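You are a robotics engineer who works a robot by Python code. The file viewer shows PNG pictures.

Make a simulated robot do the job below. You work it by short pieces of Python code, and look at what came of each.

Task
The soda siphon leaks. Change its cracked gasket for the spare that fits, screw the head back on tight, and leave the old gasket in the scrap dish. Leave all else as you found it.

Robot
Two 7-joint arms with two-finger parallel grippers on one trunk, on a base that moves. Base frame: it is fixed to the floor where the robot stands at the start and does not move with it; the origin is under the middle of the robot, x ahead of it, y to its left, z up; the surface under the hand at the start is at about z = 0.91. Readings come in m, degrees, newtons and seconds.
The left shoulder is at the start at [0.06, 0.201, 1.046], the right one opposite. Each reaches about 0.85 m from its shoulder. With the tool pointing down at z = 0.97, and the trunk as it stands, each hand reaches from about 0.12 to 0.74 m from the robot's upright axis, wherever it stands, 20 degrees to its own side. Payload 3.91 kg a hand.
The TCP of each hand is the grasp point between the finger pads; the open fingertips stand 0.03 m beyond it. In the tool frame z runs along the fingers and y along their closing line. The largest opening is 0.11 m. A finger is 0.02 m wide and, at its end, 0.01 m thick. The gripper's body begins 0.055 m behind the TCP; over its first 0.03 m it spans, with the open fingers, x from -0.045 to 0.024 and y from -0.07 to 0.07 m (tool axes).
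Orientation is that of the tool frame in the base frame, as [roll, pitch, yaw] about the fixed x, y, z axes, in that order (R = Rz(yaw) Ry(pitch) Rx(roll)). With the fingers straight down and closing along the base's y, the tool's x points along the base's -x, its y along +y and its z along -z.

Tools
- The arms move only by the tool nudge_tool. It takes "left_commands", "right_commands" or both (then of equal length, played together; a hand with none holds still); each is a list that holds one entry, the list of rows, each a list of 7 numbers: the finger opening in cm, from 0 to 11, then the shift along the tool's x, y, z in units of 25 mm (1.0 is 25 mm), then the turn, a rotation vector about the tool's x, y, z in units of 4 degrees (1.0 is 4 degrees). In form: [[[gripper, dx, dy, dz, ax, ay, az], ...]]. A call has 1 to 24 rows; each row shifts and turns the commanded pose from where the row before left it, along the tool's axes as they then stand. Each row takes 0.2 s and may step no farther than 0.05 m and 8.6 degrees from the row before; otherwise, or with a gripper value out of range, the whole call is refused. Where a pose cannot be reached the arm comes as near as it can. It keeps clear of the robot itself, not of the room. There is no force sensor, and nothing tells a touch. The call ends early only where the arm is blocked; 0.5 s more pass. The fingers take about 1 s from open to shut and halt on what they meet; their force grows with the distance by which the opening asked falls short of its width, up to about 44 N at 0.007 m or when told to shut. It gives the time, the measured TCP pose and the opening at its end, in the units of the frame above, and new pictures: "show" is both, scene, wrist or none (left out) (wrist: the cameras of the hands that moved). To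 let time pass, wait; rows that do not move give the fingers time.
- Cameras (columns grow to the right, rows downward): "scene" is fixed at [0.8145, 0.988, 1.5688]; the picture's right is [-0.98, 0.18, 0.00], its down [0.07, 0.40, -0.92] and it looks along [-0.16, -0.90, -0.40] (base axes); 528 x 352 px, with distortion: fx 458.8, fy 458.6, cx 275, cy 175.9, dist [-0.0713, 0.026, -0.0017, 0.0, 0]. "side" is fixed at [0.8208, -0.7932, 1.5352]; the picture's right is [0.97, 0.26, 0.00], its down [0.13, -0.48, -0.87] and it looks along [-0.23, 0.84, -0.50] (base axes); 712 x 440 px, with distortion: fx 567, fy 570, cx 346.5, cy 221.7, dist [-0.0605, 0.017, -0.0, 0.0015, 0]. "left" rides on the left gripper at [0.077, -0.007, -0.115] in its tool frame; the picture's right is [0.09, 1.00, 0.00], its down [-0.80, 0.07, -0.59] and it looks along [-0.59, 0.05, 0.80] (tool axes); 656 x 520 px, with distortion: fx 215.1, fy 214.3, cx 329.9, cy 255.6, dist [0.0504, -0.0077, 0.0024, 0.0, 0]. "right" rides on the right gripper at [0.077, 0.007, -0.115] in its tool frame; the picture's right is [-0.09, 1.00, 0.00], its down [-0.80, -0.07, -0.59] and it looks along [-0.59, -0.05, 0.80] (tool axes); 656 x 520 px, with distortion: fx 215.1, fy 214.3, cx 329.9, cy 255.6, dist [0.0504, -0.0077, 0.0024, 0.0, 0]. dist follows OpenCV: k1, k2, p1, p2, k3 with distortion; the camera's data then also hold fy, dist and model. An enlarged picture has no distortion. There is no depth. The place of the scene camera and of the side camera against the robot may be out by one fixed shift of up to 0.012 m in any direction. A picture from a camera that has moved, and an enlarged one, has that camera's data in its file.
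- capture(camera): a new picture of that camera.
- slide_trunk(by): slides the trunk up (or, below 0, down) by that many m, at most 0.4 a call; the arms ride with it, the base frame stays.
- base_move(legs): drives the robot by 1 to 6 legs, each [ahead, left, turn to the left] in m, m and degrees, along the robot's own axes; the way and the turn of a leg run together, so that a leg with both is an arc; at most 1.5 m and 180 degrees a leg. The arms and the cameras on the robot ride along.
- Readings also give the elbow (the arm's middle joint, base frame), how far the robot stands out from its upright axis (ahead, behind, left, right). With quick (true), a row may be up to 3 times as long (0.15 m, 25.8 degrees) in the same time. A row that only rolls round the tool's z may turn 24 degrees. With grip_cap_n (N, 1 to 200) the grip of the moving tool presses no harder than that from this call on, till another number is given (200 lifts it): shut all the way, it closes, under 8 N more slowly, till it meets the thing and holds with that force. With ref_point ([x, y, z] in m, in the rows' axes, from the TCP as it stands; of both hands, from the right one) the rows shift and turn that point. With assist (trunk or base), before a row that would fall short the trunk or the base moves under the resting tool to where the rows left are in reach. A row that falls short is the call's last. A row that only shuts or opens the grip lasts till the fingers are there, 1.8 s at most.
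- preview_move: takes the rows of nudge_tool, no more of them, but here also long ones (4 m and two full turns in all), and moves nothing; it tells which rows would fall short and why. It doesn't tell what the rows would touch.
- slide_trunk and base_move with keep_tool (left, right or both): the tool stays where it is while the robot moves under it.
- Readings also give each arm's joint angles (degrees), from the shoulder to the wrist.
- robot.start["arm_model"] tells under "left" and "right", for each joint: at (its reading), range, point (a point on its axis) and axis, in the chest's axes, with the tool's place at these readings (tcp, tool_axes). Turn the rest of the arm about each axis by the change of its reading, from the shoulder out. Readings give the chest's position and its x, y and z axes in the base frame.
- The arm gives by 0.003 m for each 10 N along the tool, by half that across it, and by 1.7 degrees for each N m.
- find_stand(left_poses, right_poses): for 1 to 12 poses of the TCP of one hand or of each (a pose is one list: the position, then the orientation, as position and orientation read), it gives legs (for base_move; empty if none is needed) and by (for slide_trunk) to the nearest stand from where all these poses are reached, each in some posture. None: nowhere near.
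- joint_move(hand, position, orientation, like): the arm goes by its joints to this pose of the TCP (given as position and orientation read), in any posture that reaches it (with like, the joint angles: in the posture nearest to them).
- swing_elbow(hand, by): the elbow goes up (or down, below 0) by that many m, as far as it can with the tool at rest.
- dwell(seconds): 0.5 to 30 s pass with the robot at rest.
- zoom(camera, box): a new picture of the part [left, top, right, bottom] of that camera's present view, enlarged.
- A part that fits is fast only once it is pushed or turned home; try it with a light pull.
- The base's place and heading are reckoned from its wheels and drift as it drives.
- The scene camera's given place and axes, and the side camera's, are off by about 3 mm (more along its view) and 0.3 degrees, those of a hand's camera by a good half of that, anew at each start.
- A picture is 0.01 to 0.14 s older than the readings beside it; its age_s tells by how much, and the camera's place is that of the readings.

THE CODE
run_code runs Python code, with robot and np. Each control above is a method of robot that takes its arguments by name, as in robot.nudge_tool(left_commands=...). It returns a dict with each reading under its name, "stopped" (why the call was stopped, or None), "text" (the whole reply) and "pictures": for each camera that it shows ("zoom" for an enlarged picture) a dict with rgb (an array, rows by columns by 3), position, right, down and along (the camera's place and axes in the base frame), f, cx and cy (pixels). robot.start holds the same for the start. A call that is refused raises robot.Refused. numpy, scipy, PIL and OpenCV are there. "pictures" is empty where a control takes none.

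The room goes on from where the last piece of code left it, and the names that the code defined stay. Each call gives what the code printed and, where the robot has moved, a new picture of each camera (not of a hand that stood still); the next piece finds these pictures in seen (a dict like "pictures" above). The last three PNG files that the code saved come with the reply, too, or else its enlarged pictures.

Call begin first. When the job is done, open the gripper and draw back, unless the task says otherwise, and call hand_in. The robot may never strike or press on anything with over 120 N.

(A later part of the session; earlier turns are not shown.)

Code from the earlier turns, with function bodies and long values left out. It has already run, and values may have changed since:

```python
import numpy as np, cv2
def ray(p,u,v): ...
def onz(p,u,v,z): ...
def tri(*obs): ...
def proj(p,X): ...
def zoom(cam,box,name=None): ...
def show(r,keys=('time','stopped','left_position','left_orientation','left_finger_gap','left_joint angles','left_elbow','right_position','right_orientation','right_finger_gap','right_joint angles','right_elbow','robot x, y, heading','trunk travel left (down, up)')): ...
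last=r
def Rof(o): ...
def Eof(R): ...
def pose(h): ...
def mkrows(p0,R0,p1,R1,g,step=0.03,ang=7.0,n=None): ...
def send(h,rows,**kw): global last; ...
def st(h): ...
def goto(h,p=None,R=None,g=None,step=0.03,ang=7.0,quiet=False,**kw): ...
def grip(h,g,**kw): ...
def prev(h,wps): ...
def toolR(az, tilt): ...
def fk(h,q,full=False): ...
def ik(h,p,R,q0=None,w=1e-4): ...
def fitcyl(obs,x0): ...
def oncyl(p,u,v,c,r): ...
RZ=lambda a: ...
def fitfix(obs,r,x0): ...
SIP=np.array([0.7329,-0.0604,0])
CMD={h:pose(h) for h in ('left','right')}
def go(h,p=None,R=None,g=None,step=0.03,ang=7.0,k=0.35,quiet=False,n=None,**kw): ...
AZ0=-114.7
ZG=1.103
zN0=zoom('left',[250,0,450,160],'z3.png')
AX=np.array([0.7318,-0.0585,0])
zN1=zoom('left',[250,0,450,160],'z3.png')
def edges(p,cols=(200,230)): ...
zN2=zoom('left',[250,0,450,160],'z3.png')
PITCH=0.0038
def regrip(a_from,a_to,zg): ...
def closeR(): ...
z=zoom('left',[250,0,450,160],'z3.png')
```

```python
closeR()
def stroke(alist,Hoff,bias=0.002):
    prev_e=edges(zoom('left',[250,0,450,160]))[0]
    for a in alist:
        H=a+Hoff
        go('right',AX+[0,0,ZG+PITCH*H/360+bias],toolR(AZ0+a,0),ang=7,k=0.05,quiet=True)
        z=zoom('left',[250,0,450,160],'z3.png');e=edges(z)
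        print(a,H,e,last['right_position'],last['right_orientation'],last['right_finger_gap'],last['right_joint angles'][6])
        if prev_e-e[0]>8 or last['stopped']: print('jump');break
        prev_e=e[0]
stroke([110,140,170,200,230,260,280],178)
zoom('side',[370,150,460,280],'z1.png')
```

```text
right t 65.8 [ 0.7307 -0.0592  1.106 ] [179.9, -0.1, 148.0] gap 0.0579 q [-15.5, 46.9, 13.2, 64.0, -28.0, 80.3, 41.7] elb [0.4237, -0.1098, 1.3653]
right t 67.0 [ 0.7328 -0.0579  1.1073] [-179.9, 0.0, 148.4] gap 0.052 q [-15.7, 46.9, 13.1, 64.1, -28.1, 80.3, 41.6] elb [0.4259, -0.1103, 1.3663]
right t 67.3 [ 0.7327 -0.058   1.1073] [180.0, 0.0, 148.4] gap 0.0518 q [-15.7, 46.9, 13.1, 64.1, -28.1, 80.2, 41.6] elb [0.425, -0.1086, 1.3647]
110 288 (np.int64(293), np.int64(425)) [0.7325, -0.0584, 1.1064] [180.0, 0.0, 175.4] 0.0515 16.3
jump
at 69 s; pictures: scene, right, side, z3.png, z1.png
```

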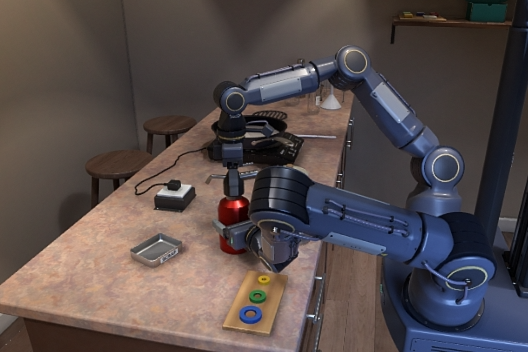

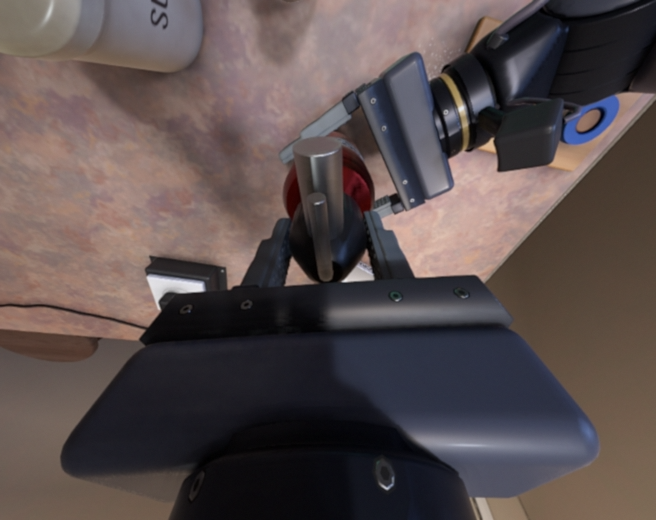

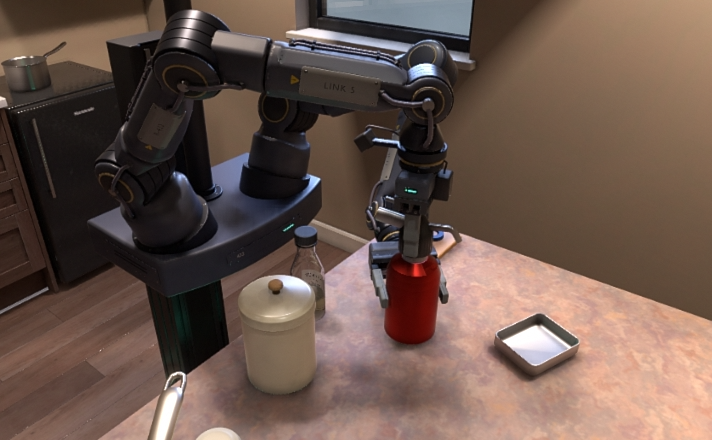

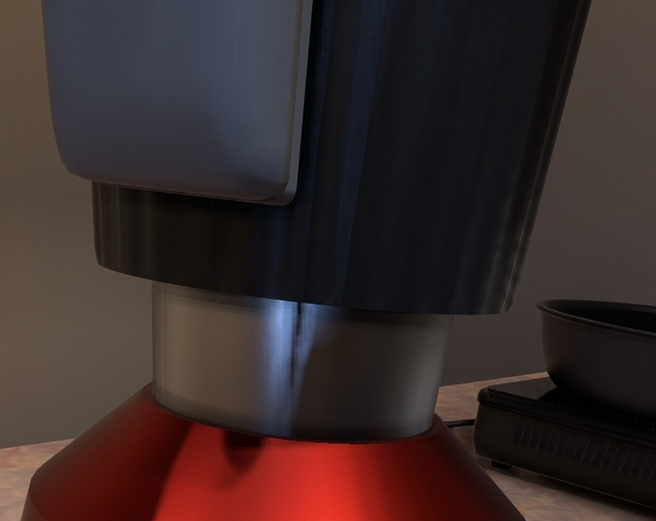

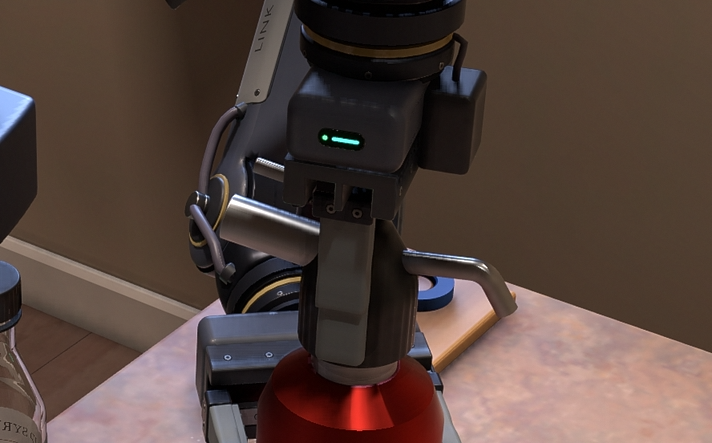

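```python
def stroke(alist,Hoff,bias=0.002):
    e=edges(zoom('left',[250,0,450,160]));pg=e[1]-e[0]
    for a in alist:
        H=a+Hoff
        go('right',AX+[0,0,ZG+PITCH*H/360+bias],toolR(AZ0+a,0),ang=7,k=0.05,quiet=True)
        z=zoom('left',[250,0,450,160],'z3.png');e=edges(z);g=e[1]-e[0]
        print(a,H,int(e[0]),int(e[1]),int(g),last['right_position'],last['right_orientation'],last['right_finger_gap'],last['right_joint angles'][6])
        if g-pg>8 or last['stopped']: print('jump');break
        pg=g
stroke([140,170,200,230,260,280],178)
zoom('side',[370,150,460,280],'z1.png')
```

```text
140 318 290 425 135 [0.7325, -0.0588, 1.1066] [-179.9, 0.2, -154.6] 0.0515 -11.3
170 348 297 426 129 [0.7326, -0.0585, 1.1069] [-179.9, 0.1, -124.7] 0.0515 -39.7
200 378 293 424 131 [0.7329, -0.0582, 1.1085] [-179.9, 0.1, -94.8] 0.0515 -68.1
230 408 290 424 134 [0.7329, -0.0583, 1.1083] [-179.8, -0.1, -64.6] 0.0515 -96.2
260 438 287 425 138 [0.7318, -0.0592, 1.1096] [-179.7, -0.1, -34.9] 0.0515 -124.8
280 458 285 427 142 [0.7316, -0.0587, 1.1099] [-179.6, -0.4, -14.8] 0.0515 -143.5
at 76 s; pictures: scene, right, left, side, z3.png, z1.png
```

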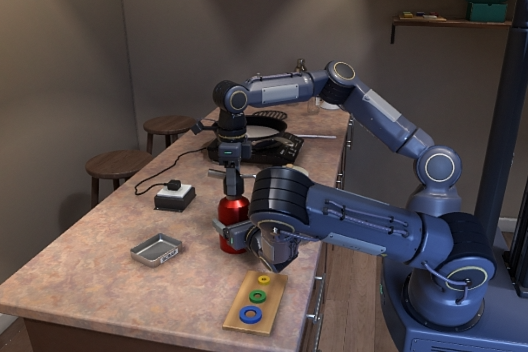

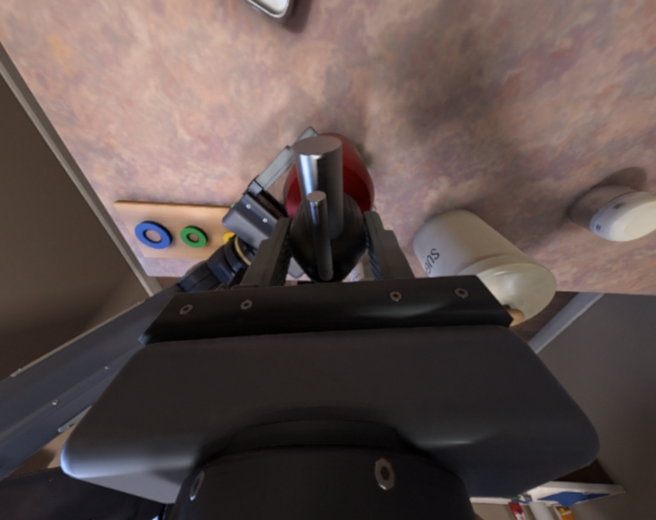

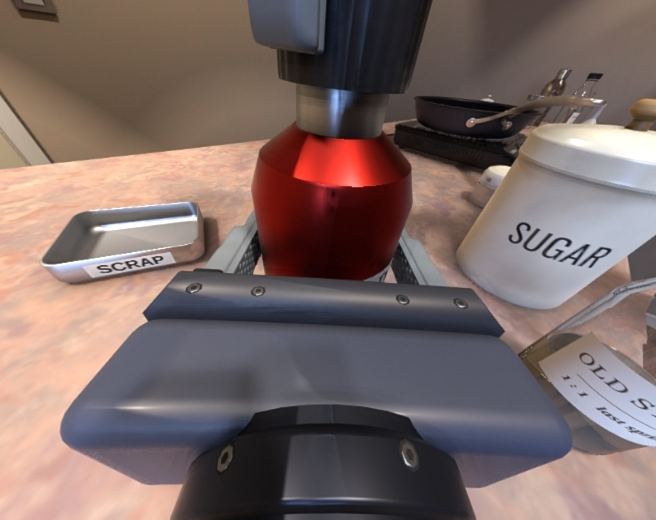

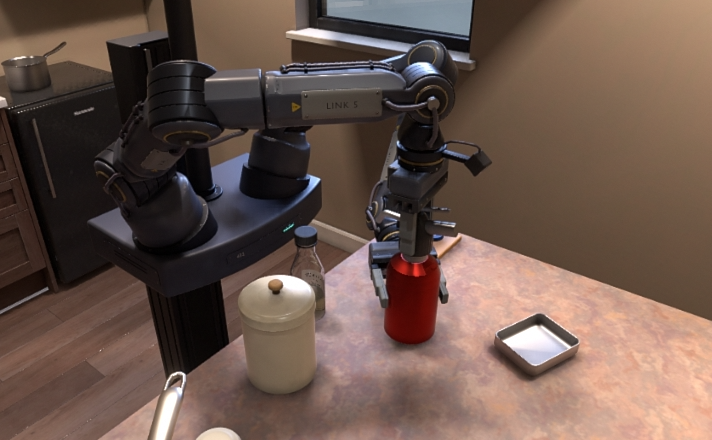

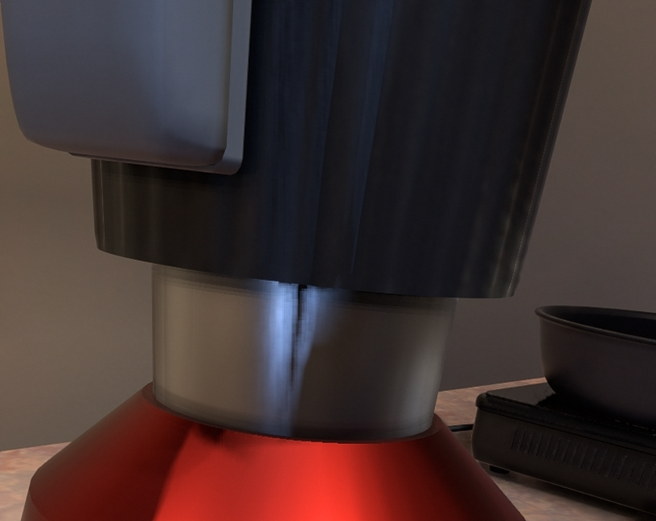

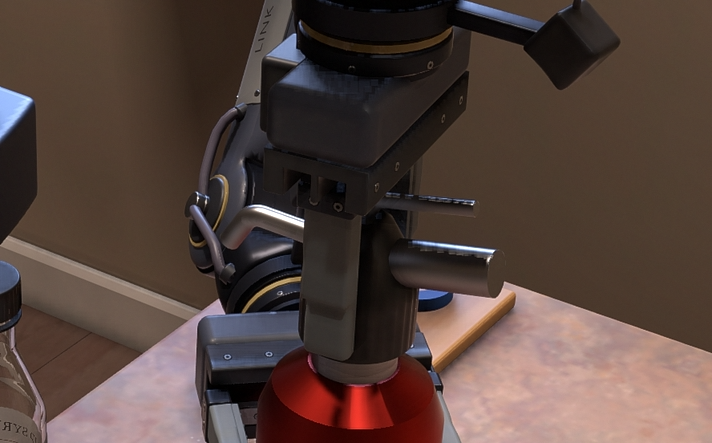

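```python
p0=CMD['right'][0]
go('right',p0+[0,0,0.004],k=0.05)
z=zoom('left',[250,0,450,160],'z3.png');print(edges(z));st('left')
```

```text
right t 77.0 [ 0.732  -0.0586  1.11  ] [-179.7, -0.3, -14.8] gap 0.0515 q [-0.1, 53.7, 47.5, 63.7, -52.3, 90.3, -143.7] elb [0.4389, -0.1725, 1.3109]
   err mm [ 0.2 -0.1 -3.8] deg(base) [ 0.2 -0.3 -0.1]
(np.int64(285), np.int64(428))
left t 77.0 [ 0.7313 -0.0533  0.991 ] [177.2, -85.4, -65.5] gap 0.0857 q [9.8, 64.8, 22.9, 107.9, 141.8, 51.3, -25.8] elb [0.6863, 0.3408, 1.2425]
at 77 s; pictures: scene, side, z3.png
```

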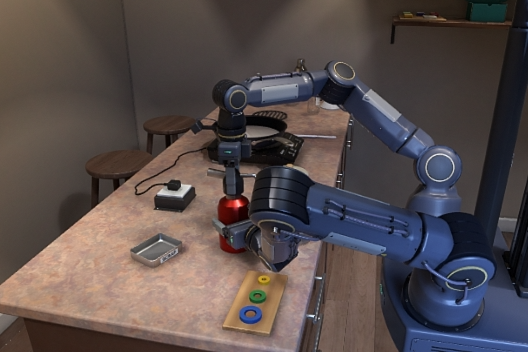

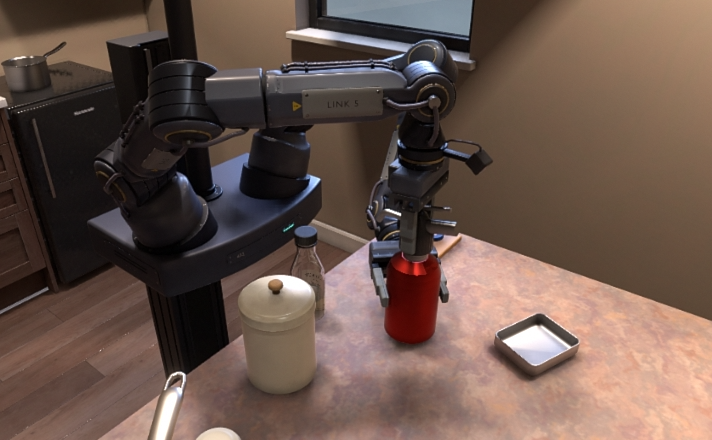

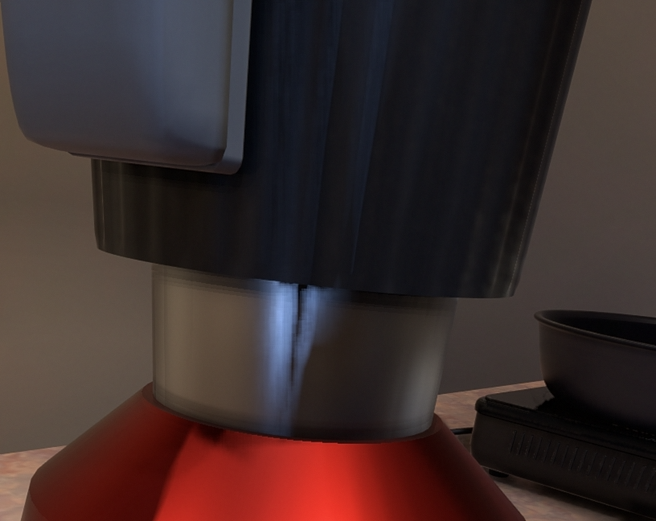

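```python
stroke([290,302],178,bias=0.005)
st('left')
```

```text
290 468 284 425 141 [0.7334, -0.0582, 1.1113] [-179.7, -0.3, -4.9] 0.0515 -153.2
302 480 282 425 143 [0.7337, -0.0577, 1.1114] [-179.8, -0.3, 7.4] 0.0515 -165.1
left t 78.5 [ 0.7312 -0.0532  0.991 ] [180.0, -85.5, -68.1] gap 0.0857 q [9.7, 64.8, 22.9, 108.0, 141.8, 51.6, -26.1] elb [0.6853, 0.3409, 1.2407]
at 78 s; pictures: scene, right, side, z3.png
```

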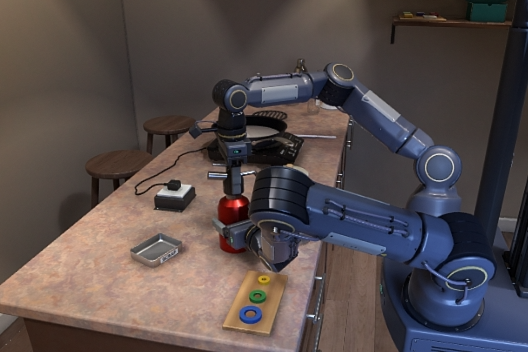

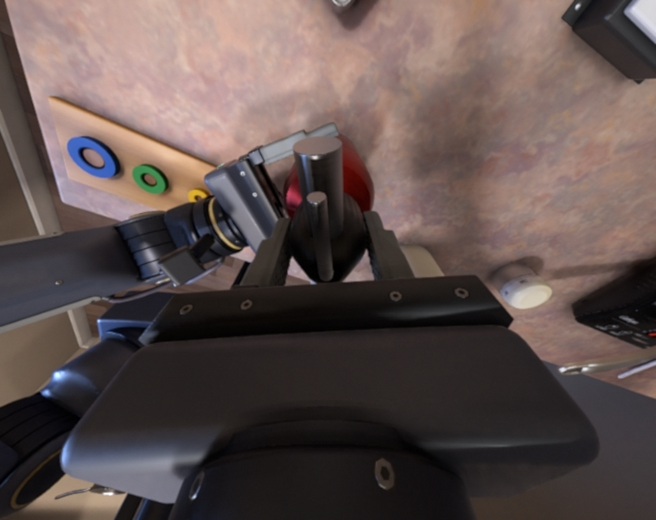

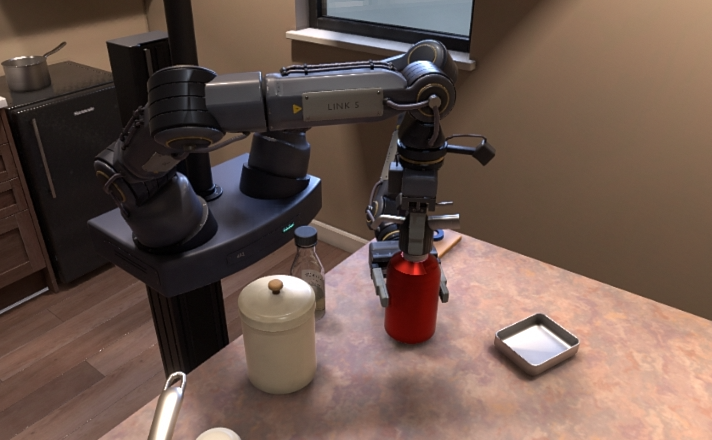

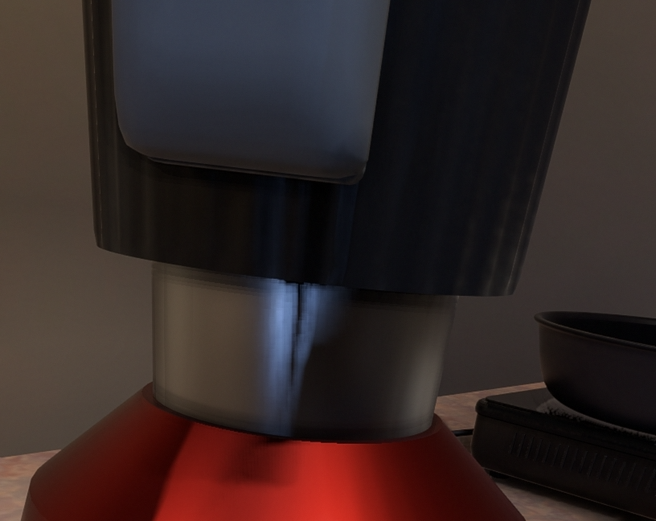

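```python
go('right',AX+[0,0,ZG+PITCH*480/360],toolR(AZ0+302,0),k=0.05)
z=zoom('left',[250,0,450,160]);print(edges(z))
grip('right',8.0)
z=zoom('left',[250,0,450,160]);print(edges(z))
regrip(302,122,ZG+0.0042)
z=zoom('left',[250,0,450,160],'z3.png');print(edges(z));st('left')
```

```text
right t 79.0 [ 0.732  -0.0574  1.1087] [-179.7, -0.3, 7.3] gap 0.0515 q [1.0, 54.7, 50.0, 64.0, -54.1, 91.1, -164.9] elb [0.4389, -0.1745, 1.3105]
   err mm [0.2 1.1 0.6] deg(base) [ 0.3 -0.3  0. ]
(np.int64(283), np.int64(425))
right t 80.0 [ 0.7313 -0.0575  1.1108] [179.8, -0.1, 7.3] gap 0.0794 q [0.7, 54.6, 49.8, 63.7, -54.3, 91.6, -165.0] elb [0.4382, -0.1723, 1.3099]
(np.int64(129), np.int64(426))
right t 80.3 [ 0.7313 -0.0575  1.1107] [179.8, -0.1, 7.3] gap 0.0794 q [0.7, 54.6, 49.8, 63.7, -54.3, 91.6, -165.0] elb [0.4382, -0.1723, 1.3099]
right t 89.1 [ 0.7315 -0.0603  1.1081] [-179.7, 0.1, -172.8] gap 0.0794 q [-10.3, 48.1, 24.0, 64.2, -35.9, 82.7, 6.8] elb [0.4287, -0.1307, 1.3527]
   err mm [-0.3 -1.8  0.9] deg(base) [-0.3 -0.1 -0.1]
(np.int64(284), np.int64(426))
left t 89.1 [ 0.7302 -0.0533  0.9893] [180.0, -85.2, -68.3] gap 0.0857 q [9.8, 65.1, 22.6, 107.8, 141.7, 51.3, -26.1] elb [0.6869, 0.3405, 1.2436]
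at 89 s; pictures: scene, right, side, z3.png
```

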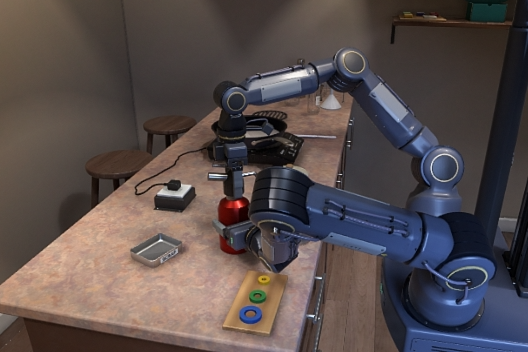

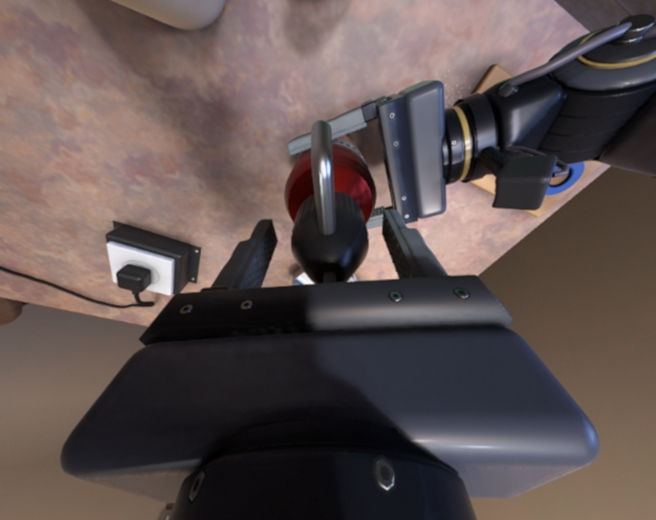

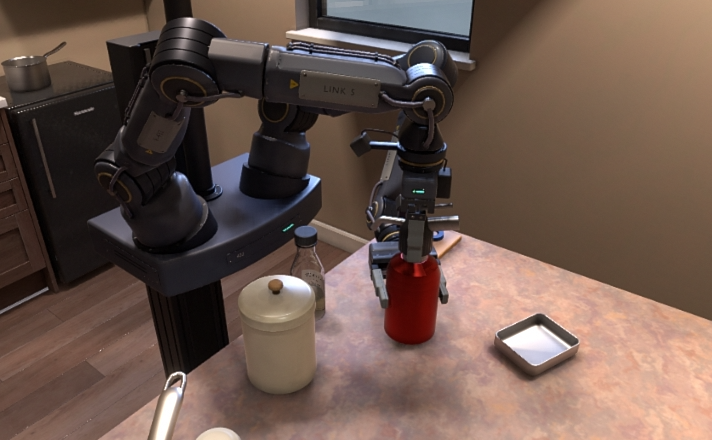

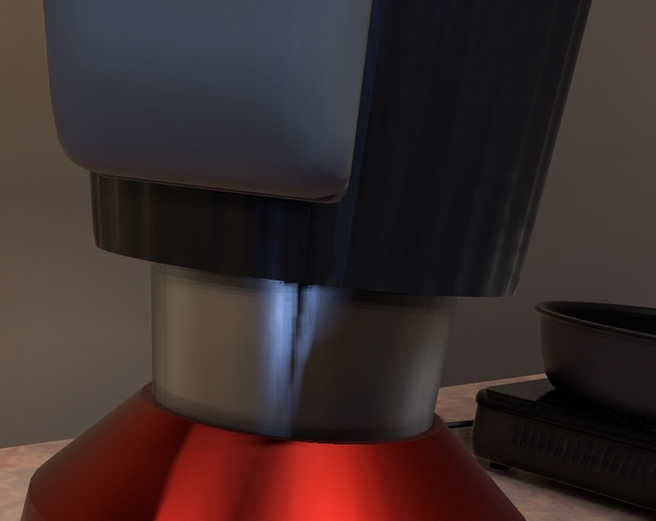

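```python
closeR()
stroke([140,160,180,200,220,240,260,280,300],356,bias=0.003)
st('left')
```

```text
right t 90.1 [ 0.7319 -0.0604  1.1084] [-179.8, 0.0, -172.8] gap 0.0574 q [-10.3, 48.2, 24.0, 64.0, -35.8, 82.8, 6.7] elb [0.4287, -0.1307, 1.3527]
right t 91.1 [ 0.7315 -0.0572  1.1085] [179.9, -0.2, -172.8] gap 0.0518 q [-10.3, 48.4, 24.0, 63.6, -35.7, 83.2, 6.6] elb [0.4316, -0.1314, 1.3521]
right t 91.5 [ 0.731  -0.0574  1.1085] [-180.0, 0.0, -172.9] gap 0.0516 q [-10.2, 48.2, 24.1, 63.9, -35.6, 82.9, 6.7] elb [0.4276, -0.133, 1.3552]
140 496 281 425 144 [0.7317, -0.0569, 1.1087] [-180.0, 0.0, -154.7] 0.0515 -10.3
160 516 279 426 147 [0.7342, -0.0573, 1.1084] [-179.9, -0.3, -134.5] 0.0515 -29.6
180 536 277 425 148 [0.732, -0.0579, 1.1097] [-179.8, -0.2, -114.4] 0.0515 -48.0
200 556 275 425 150 [0.7322, -0.0583, 1.1098] [180.0, 0.0, -94.8] 0.0515 -66.9
220 576 273 425 152 [0.7325, -0.0584, 1.1091] [-179.8, 0.2, -74.4] 0.0515 -86.4
240 596 271 424 153 [0.7329, -0.0578, 1.1095] [-179.8, 0.0, -54.6] 0.0515 -104.9
260 616 268 426 158 [0.7329, -0.0574, 1.1095] [-179.7, -0.1, -34.4] 0.0515 -124.2
280 636 266 427 161 [0.7333, -0.0575, 1.1098] [-179.7, -0.1, -14.5] 0.0515 -143.7
300 656 264 425 161 [0.7326, -0.0577, 1.1107] [-179.6, -0.2, 5.5] 0.0515 -162.5
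left t 100.0 [ 0.7307 -0.0537  0.9908] [-178.9, -85.3, -69.3] gap 0.0856 q [9.7, 64.9, 22.7, 108.0, 141.9, 51.5, -26.3] elb [0.6863, 0.3399, 1.2443]
at 100 s; pictures: scene, right, side, z3.png
```

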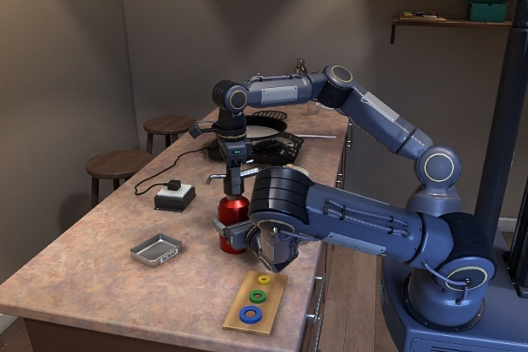

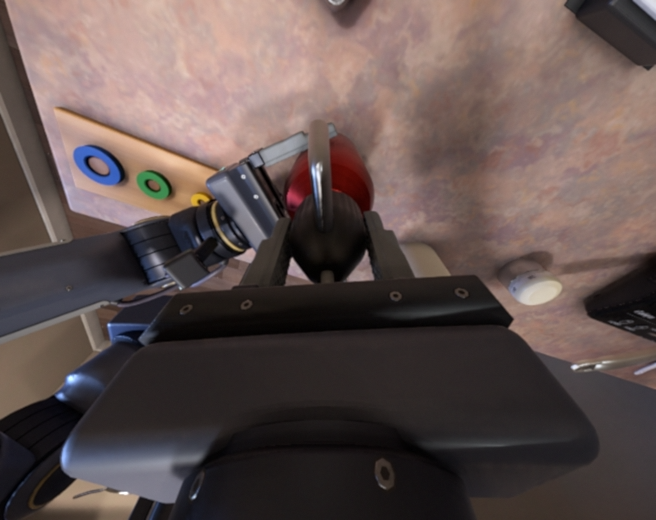

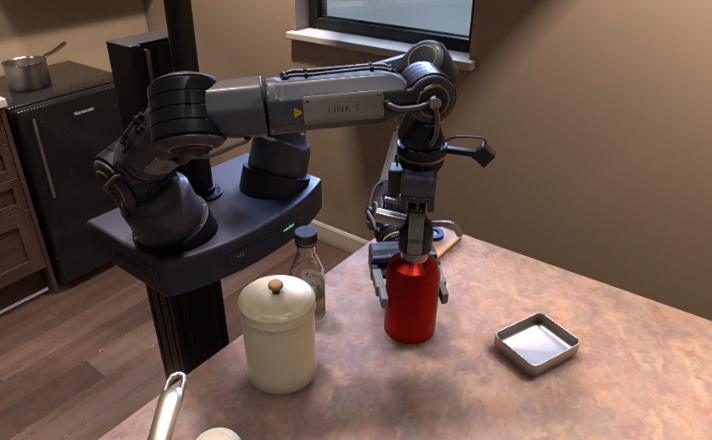

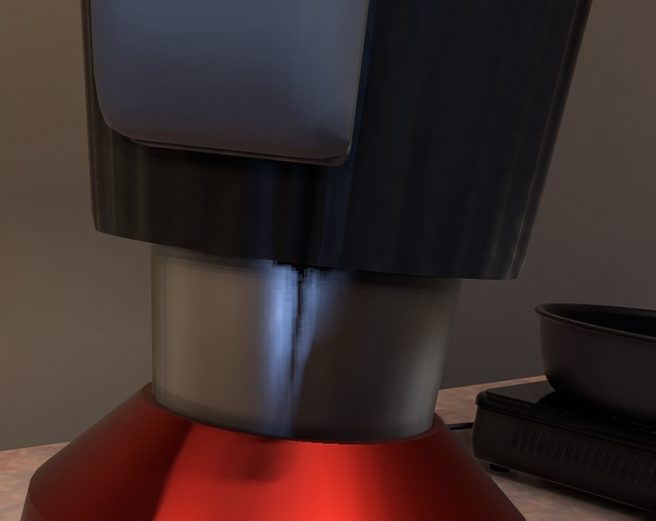

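```python
PITCH=0.004
go('right',AX+[0,0,ZG+0.0065],toolR(AZ0+300,0),k=0.05)
regrip(300,120,ZG+0.0065)
closeR()
stroke([140,160,180,200,220,240,260,280,300],536,bias=0.0025)
st('left')
```

```text
right t 100.3 [ 0.7323 -0.0576  1.1104] [-179.6, -0.3, 5.5] gap 0.0515 q [2.0, 55.6, 52.7, 63.9, -56.0, 92.3, -162.4] elb [0.4403, -0.1821, 1.2994]
   err mm [0.5 0.9 0.9] deg(base) [ 0.4 -0.3  0.2]
right t 101.1 [ 0.7325 -0.0575  1.1109] [179.7, -0.1, 5.4] gap 0.0795 q [1.6, 55.7, 52.4, 63.6, -56.2, 92.6, -162.5] elb [0.4414, -0.1797, 1.2998]
right t 110.1 [ 0.7318 -0.0581  1.1094] [179.9, 0.1, -174.9] gap 0.0795 q [-9.2, 48.3, 26.5, 64.1, -37.2, 83.5, 9.5] elb [0.4269, -0.1346, 1.3485]
   err mm [ 0.   0.4 -0.1] deg(base) [ 0.1 -0.1 -0.2]
right t 111.0 [ 0.7321 -0.0582  1.1096] [179.9, 0.0, -174.9] gap 0.0577 q [-9.2, 48.4, 26.4, 63.9, -37.1, 83.6, 9.5] elb [0.4269, -0.1379, 1.3513]
right t 112.2 [ 0.732  -0.0583  1.1089] [179.8, -0.1, -174.4] gap 0.0519 q [-9.1, 48.5, 26.4, 63.8, -37.0, 83.7, 9.2] elb [0.4269, -0.1379, 1.3513]
right t 112.7 [ 0.7322 -0.0584  1.109 ] [179.8, -0.2, -174.4] gap 0.0514 q [-9.2, 48.5, 26.4, 63.7, -37.0, 83.8, 9.1] elb [0.427, -0.1364, 1.3524]
140 676 262 425 163 [0.7321, -0.0581, 1.1098] [179.9, -0.1, -154.3] 0.0514 -9.9
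160 696 261 425 164 [0.7313, -0.0576, 1.1109] [179.9, -0.1, -134.4] 0.0514 -28.3
180 716 258 425 167 [0.7324, -0.0592, 1.1118] [-180.0, 0.0, -114.4] 0.0514 -47.3
200 736 256 425 169 [0.7329, -0.0595, 1.1119] [-179.8, -0.1, -94.6] 0.0514 -66.3
220 756 254 426 172 [0.731, -0.0596, 1.1113] [-179.9, -0.1, -74.3] 0.0514 -85.2
240 776 252 425 173 [0.7314, -0.0593, 1.1116] [-179.8, -0.1, -54.3] 0.0514 -104.5
260 796 250 426 176 [0.7314, -0.0595, 1.1116] [-179.7, -0.1, -34.4] 0.0514 -123.8
280 816 248 427 179 [0.7319, -0.0589, 1.1116] [-179.6, -0.1, -14.5] 0.0514 -142.7
300 836 246 426 180 [0.7318, -0.0574, 1.1113] [180.0, -0.1, 5.4] 0.0514 -161.8
left t 121.5 [ 0.7288 -0.0538  0.9907] [-175.8, -85.2, -72.5] gap 0.0856 q [9.6, 65.0, 22.6, 108.0, 141.9, 51.6, -26.5] elb [0.685, 0.3393, 1.2433]
at 121 s; pictures: scene, left, side, z3.png
```

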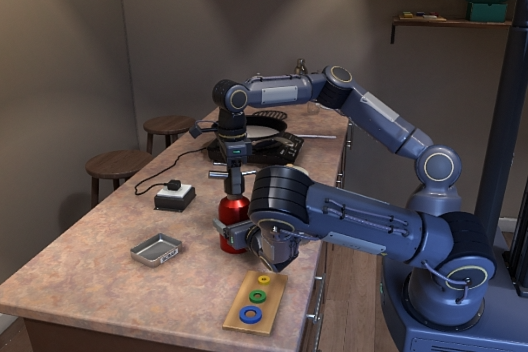

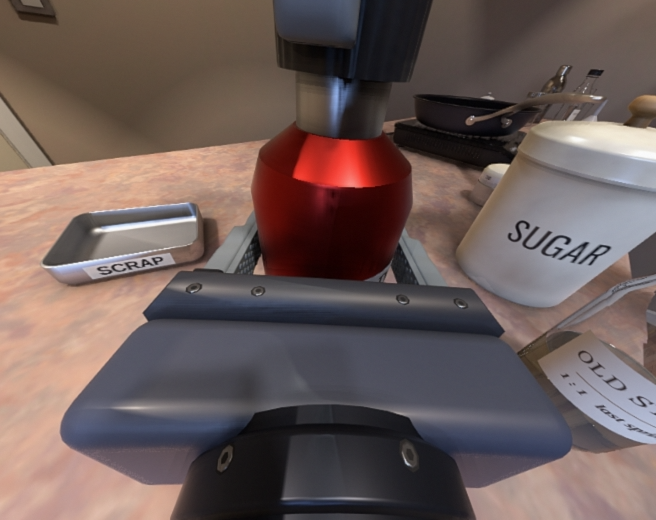

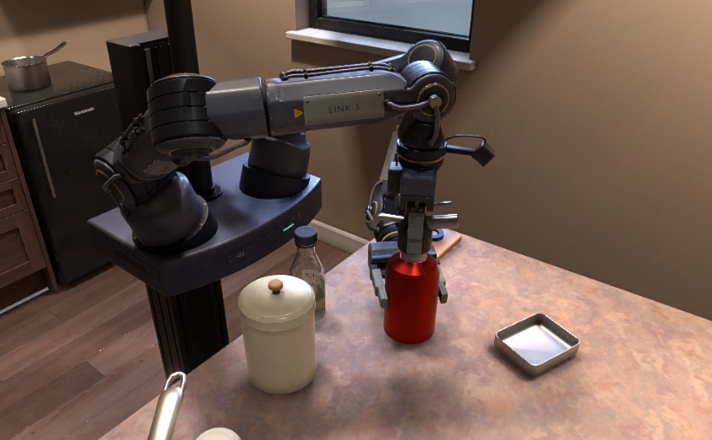

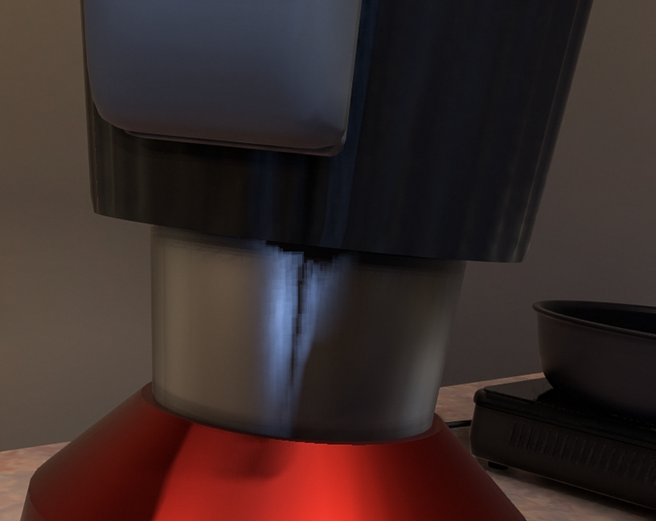

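```python
z=zoom('left',[250,0,450,160])
print(oncyl(zN0,215,322,SIP,0.026),oncyl(z,215,235,SIP,0.026))
go('right',AX+[0,0,ZG+0.0083],toolR(AZ0+300,0),k=0.05)
regrip(300,120,ZG+0.0083)
closeR()
stroke([140,160,180,200,220,240,260,280,300],716,bias=0.0025)
st('left')
```

```text
[ 0.7358 -0.0346  1.0659] [ 0.7349 -0.0345  1.0723]
right t 121.9 [ 0.7319 -0.0571  1.1118] [180.0, -0.1, 5.5] gap 0.0514 q [2.3, 56.2, 54.0, 64.1, -57.4, 93.1, -161.8] elb [0.4438, -0.1803, 1.3009]
   err mm [0.1 1.4 0.5] deg(base) [ 0.  -0.1  0.2]
right t 122.8 [ 0.7304 -0.0591  1.1115] [180.0, -0.1, 5.5] gap 0.0794 q [2.4, 56.1, 54.1, 64.1, -57.3, 93.1, -161.9] elb [0.4438, -0.1803, 1.3009]
right t 131.6 [ 0.7308 -0.06    1.1118] [179.9, -0.2, -174.8] gap 0.0794 q [-7.7, 49.2, 29.6, 63.3, -39.3, 85.0, 10.3] elb [0.4304, -0.1432, 1.3469]
   err mm [-1.  -1.5  0.5] deg(base) [ 0.1  0.2 -0.1]
right t 132.3 [ 0.7308 -0.0601  1.112 ] [-180.0, 0.2, -174.8] gap 0.0574 q [-7.6, 48.9, 29.7, 63.8, -39.4, 84.5, 10.5] elb [0.4246, -0.1412, 1.3475]
right t 133.3 [ 0.7309 -0.0597  1.1108] [-179.9, 0.2, -174.5] gap 0.0519 q [-7.7, 49.0, 29.7, 63.8, -39.5, 84.6, 10.2] elb [0.4283, -0.141, 1.3447]
right t 134.0 [ 0.7311 -0.0595  1.1108] [-179.8, 0.1, -174.4] gap 0.0516 q [-7.8, 49.0, 29.6, 63.7, -39.5, 84.7, 10.2] elb [0.4271, -0.1403, 1.3455]
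140 856 244 425 181 [0.733, -0.058, 1.1121] [-179.8, 0.1, -154.6] 0.0514 -8.6
160 876 242 426 184 [0.7331, -0.0581, 1.1133] [-179.9, -0.1, -134.3] 0.0514 -27.7
180 896 240 425 185 [0.7334, -0.0586, 1.1133] [-180.0, 0.1, -114.6] 0.0514 -46.6
200 916 238 426 188 [0.733, -0.0584, 1.1134] [-180.0, -0.1, -94.6] 0.0514 -65.9
220 936 235 426 191 [0.7327, -0.0585, 1.1132] [-179.8, 0.0, -74.5] 0.0514 -84.6
240 956 233 425 192 [0.7321, -0.0574, 1.1127] [-179.5, -0.2, -54.4] 0.0514 -103.8
260 976 231 425 194 [0.7324, -0.0574, 1.1127] [-179.6, -0.3, -34.5] 0.0514 -122.8
280 996 231 426 195 [0.7317, -0.0567, 1.1135] [-179.7, -0.4, -14.8] 0.0514 -141.8
300 1016 226 426 200 [0.7334, -0.0575, 1.1152] [-179.6, -0.4, 5.6] 0.0514 -161.6
left t 142.9 [ 0.7295 -0.0534  0.9895] [-178.1, -85.2, -70.0] gap 0.0856 q [9.6, 64.9, 22.7, 107.9, 142.1, 51.3, -26.3] elb [0.6845, 0.3376, 1.2447]
at 143 s; pictures: scene, side, z3.png
```

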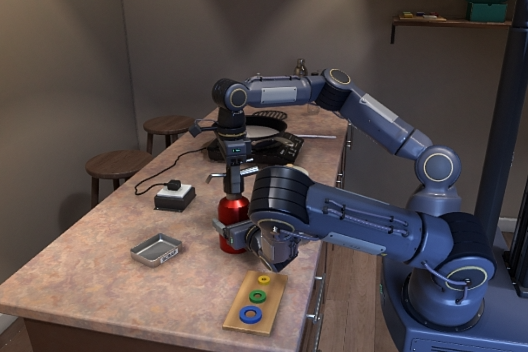

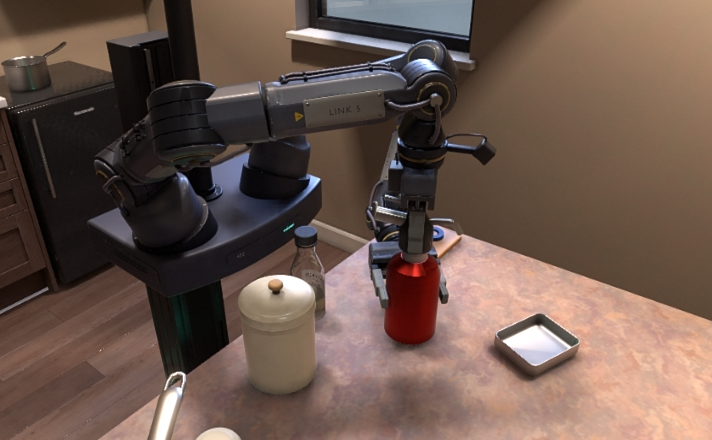

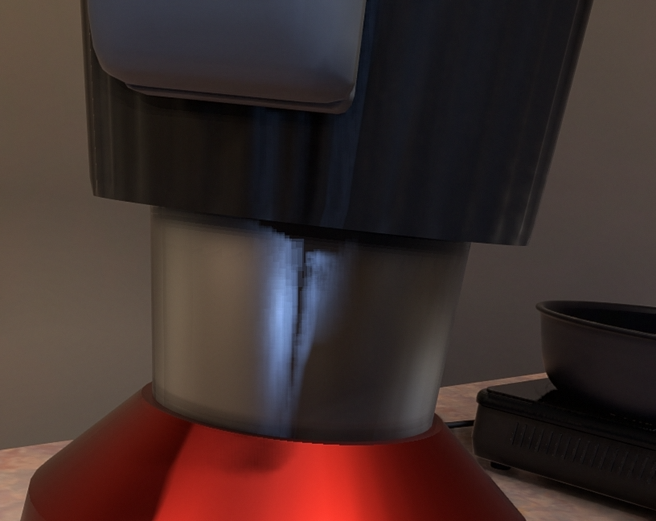

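```python
PITCH=0.003
p0=CMD['right'][0]
go('right',p0+[0,0,0.003],k=0.05)
z=zoom('left',[250,0,450,160],'z3.png');print(edges(z));st('left')
```

```text
right t 143.3 [ 0.7325 -0.0582  1.1157] [-179.8, -0.4, 5.5] gap 0.0514 q [3.1, 57.0, 57.2, 63.4, -59.3, 94.7, -161.5] elb [0.4476, -0.1864, 1.2923]
   err mm [ 0.6  0.3 -4. ] deg(base) [ 0.2 -0.4  0.2]
(np.int64(226), np.int64(426))
left t 143.3 [ 0.73   -0.0539  0.9919] [-177.4, -85.3, -70.9] gap 0.0856 q [9.6, 64.8, 22.7, 108.0, 141.9, 51.3, -26.2] elb [0.6861, 0.3393, 1.2411]
at 143 s; pictures: scene, side, z3.png
```

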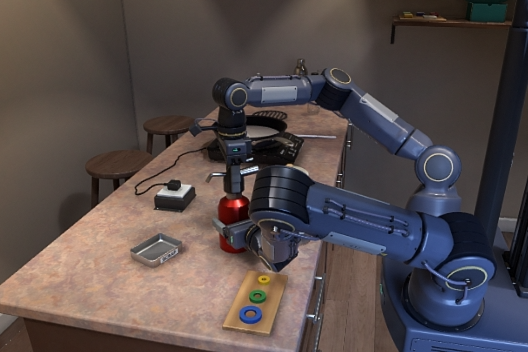

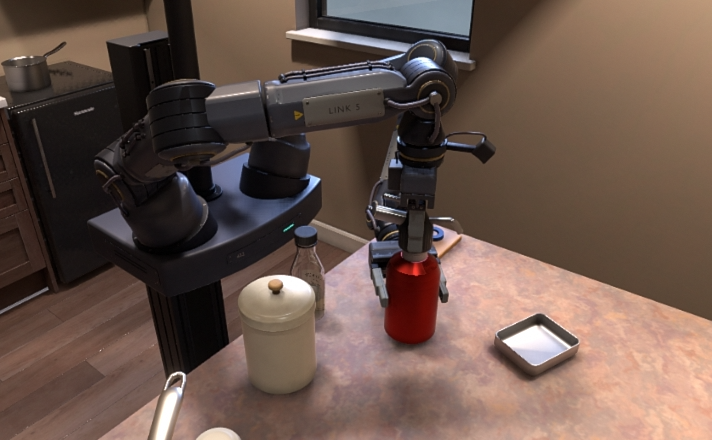

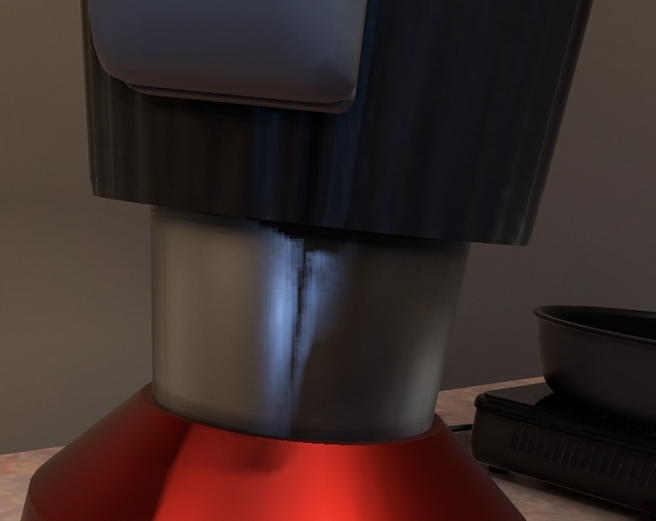

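```python
go('right',AX+[0,0,ZG+0.0105],toolR(AZ0+300,0),k=0.05)
regrip(300,120,ZG+0.0085)
closeR()
stroke([140,160,180,200,220,240,260,280,300],896,bias=0.003)
st('left')
```

```text
right t 143.8 [ 0.7325 -0.0594  1.1132] [-179.6, -0.6, 5.4] gap 0.0514 q [3.4, 57.0, 57.1, 63.8, -59.2, 94.3, -161.4] elb [0.4424, -0.184, 1.2922]
   err mm [ 0.7 -0.9 -0.3] deg(base) [ 0.5 -0.6  0.1]
right t 144.7 [ 0.7315 -0.0592  1.1128] [179.7, 0.0, 5.5] gap 0.0797 q [2.9, 57.1, 56.7, 63.3, -59.5, 95.1, -161.5] elb [0.4446, -0.1806, 1.2964]
right t 153.4 [ 0.7308 -0.0591  1.1108] [-179.9, -0.1, -174.9] gap 0.0797 q [-6.6, 49.5, 32.1, 63.8, -41.2, 85.6, 11.4] elb [0.43, -0.1443, 1.3404]
   err mm [-1.  -0.6 -0.7] deg(base) [-0.1  0.1 -0.2]
right t 154.2 [ 0.731  -0.0592  1.1109] [-179.9, -0.2, -174.4] gap 0.0574 q [-6.6, 49.5, 32.2, 63.6, -41.3, 85.7, 10.9] elb [0.43, -0.1443, 1.3404]
right t 155.2 [ 0.7313 -0.0586  1.1111] [-180.0, 0.1, -174.6] gap 0.0518 q [-6.6, 49.5, 32.1, 63.8, -41.2, 85.4, 11.3] elb [0.43, -0.1443, 1.3404]
right t 155.7 [ 0.7312 -0.0586  1.1111] [-180.0, 0.1, -174.5] gap 0.0518 q [-6.6, 49.5, 32.1, 63.8, -41.2, 85.4, 11.2] elb [0.43, -0.1443, 1.3404]
140 1036 224 426 202 [0.7326, -0.058, 1.1129] [180.0, 0.1, -154.4] 0.0518 -8.2
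jump
left t 156.7 [ 0.7308 -0.0523  0.989 ] [178.5, -84.8, -66.6] gap 0.0856 q [9.6, 64.8, 22.7, 107.9, 142.2, 51.0, -26.0] elb [0.6863, 0.3429, 1.2435]
at 157 s; pictures: scene, right, left, side, z3.png
```

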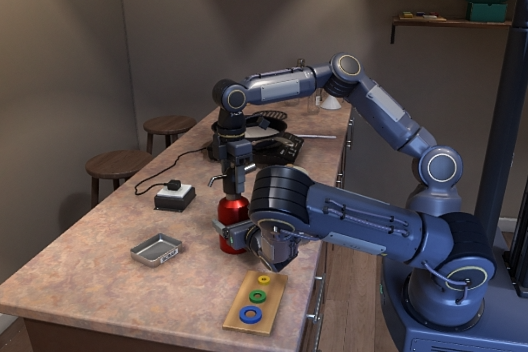

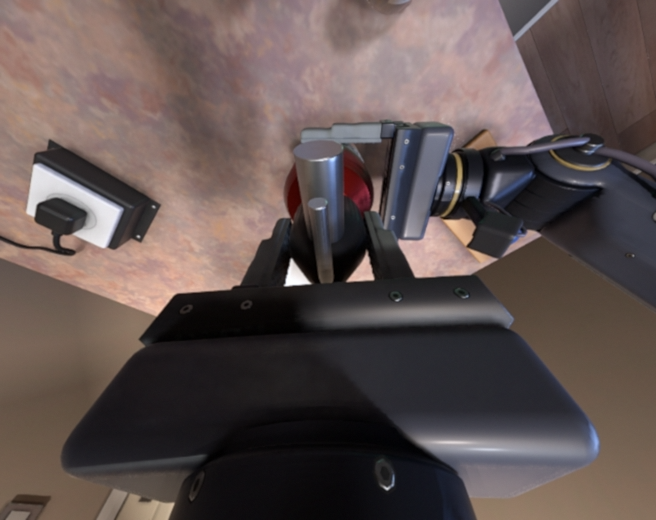

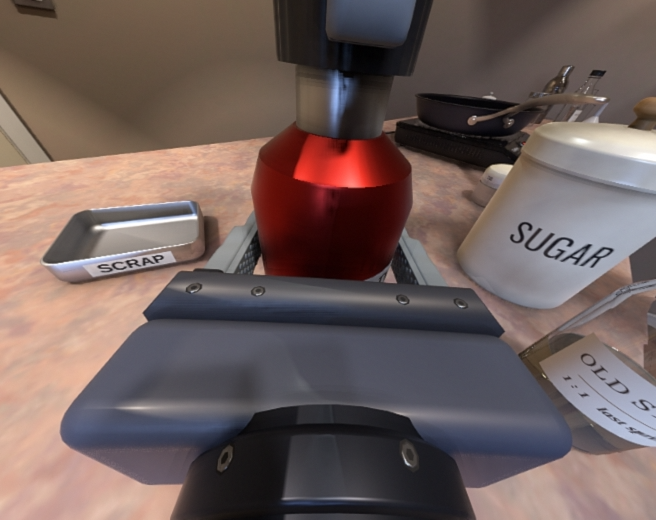

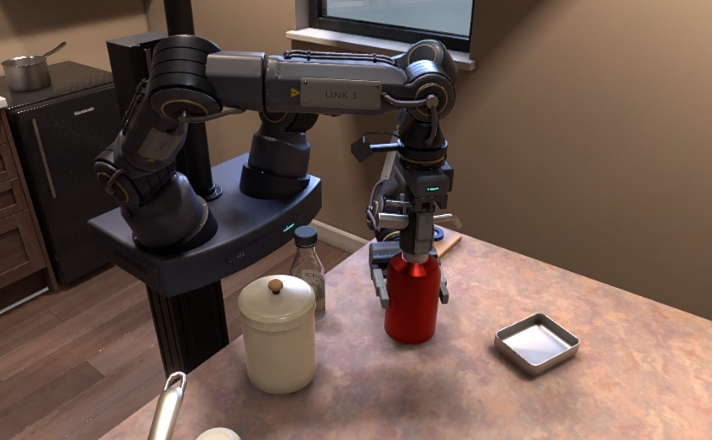

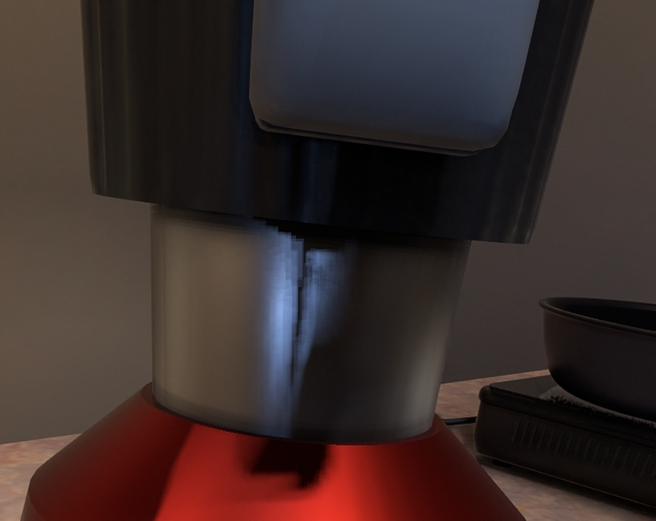

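```python
stroke([160,180,200,220,240,260,280,300],896,bias=0.004)
st('left')
```

```text
160 1056 222 426 204 [0.7327, -0.0575, 1.1132] [180.0, 0.0, -134.7] 0.0518 -26.5
180 1076 219 426 207 [0.732, -0.0599, 1.1131] [-179.9, 0.2, -114.3] 0.0518 -46.1
200 1096 148 426 278 [0.7315, -0.0567, 1.1158] [-179.9, 0.0, -94.5] 0.0518 -64.8
jump
left t 159.7 [ 0.7303 -0.053   0.9889] [179.9, -85.1, -68.0] gap 0.0856 q [9.7, 65.0, 22.6, 107.9, 141.8, 51.3, -26.1] elb [0.6878, 0.3414, 1.2423]
at 160 s; pictures: scene, right, side, z3.png
```

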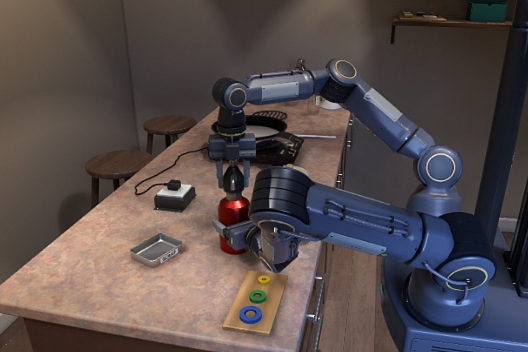

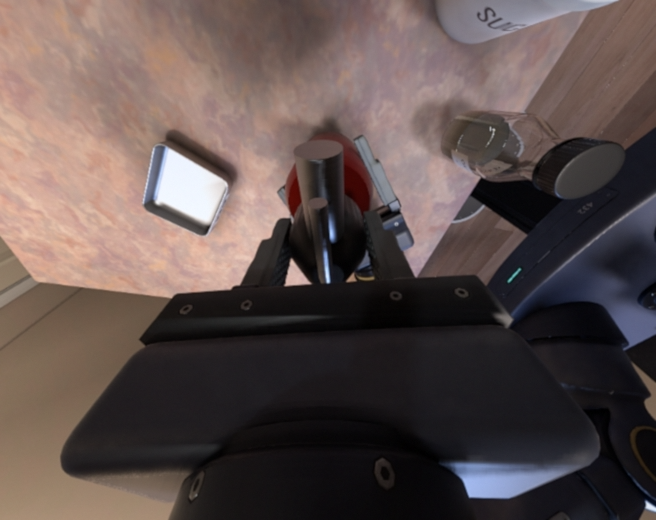

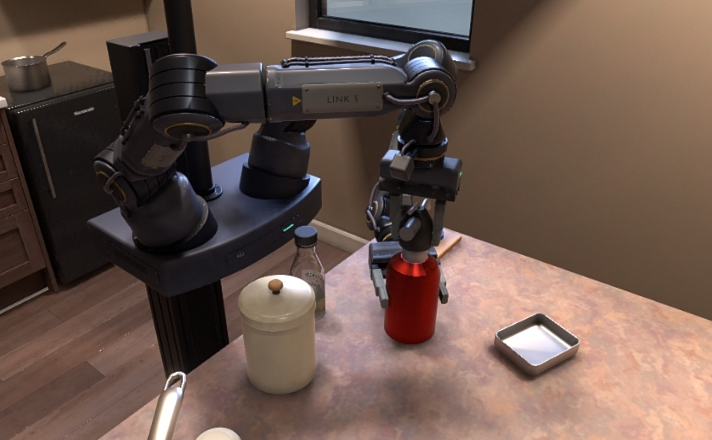

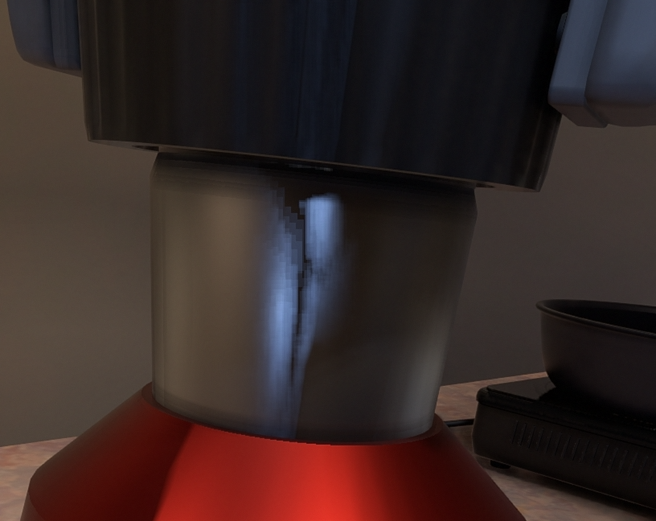

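```python
P_free=CMD['right'][0].copy()
go('right',AX+[0,0,1.142],toolR(AZ0+200,0),step=0.006)
zoom('left',[250,0,450,160],'z1.png');zoom('side',[380,190,450,280],'z2.png');zoom('scene',[210,160,260,215],'z3.png')
```

```text
right t 160.9 [ 0.7318 -0.0579  1.1431] [-179.9, 0.0, -94.6] gap 0.0518 q [-3.0, 51.9, 45.6, 59.4, -49.8, 94.1, -66.1] elb [0.4355, -0.1596, 1.326]
   err mm [0.  0.6 1.1] deg(base) [-0.  -0.1  0.1]
at 161 s; pictures: scene, right, side, z1.png, z2.png, z3.png
```

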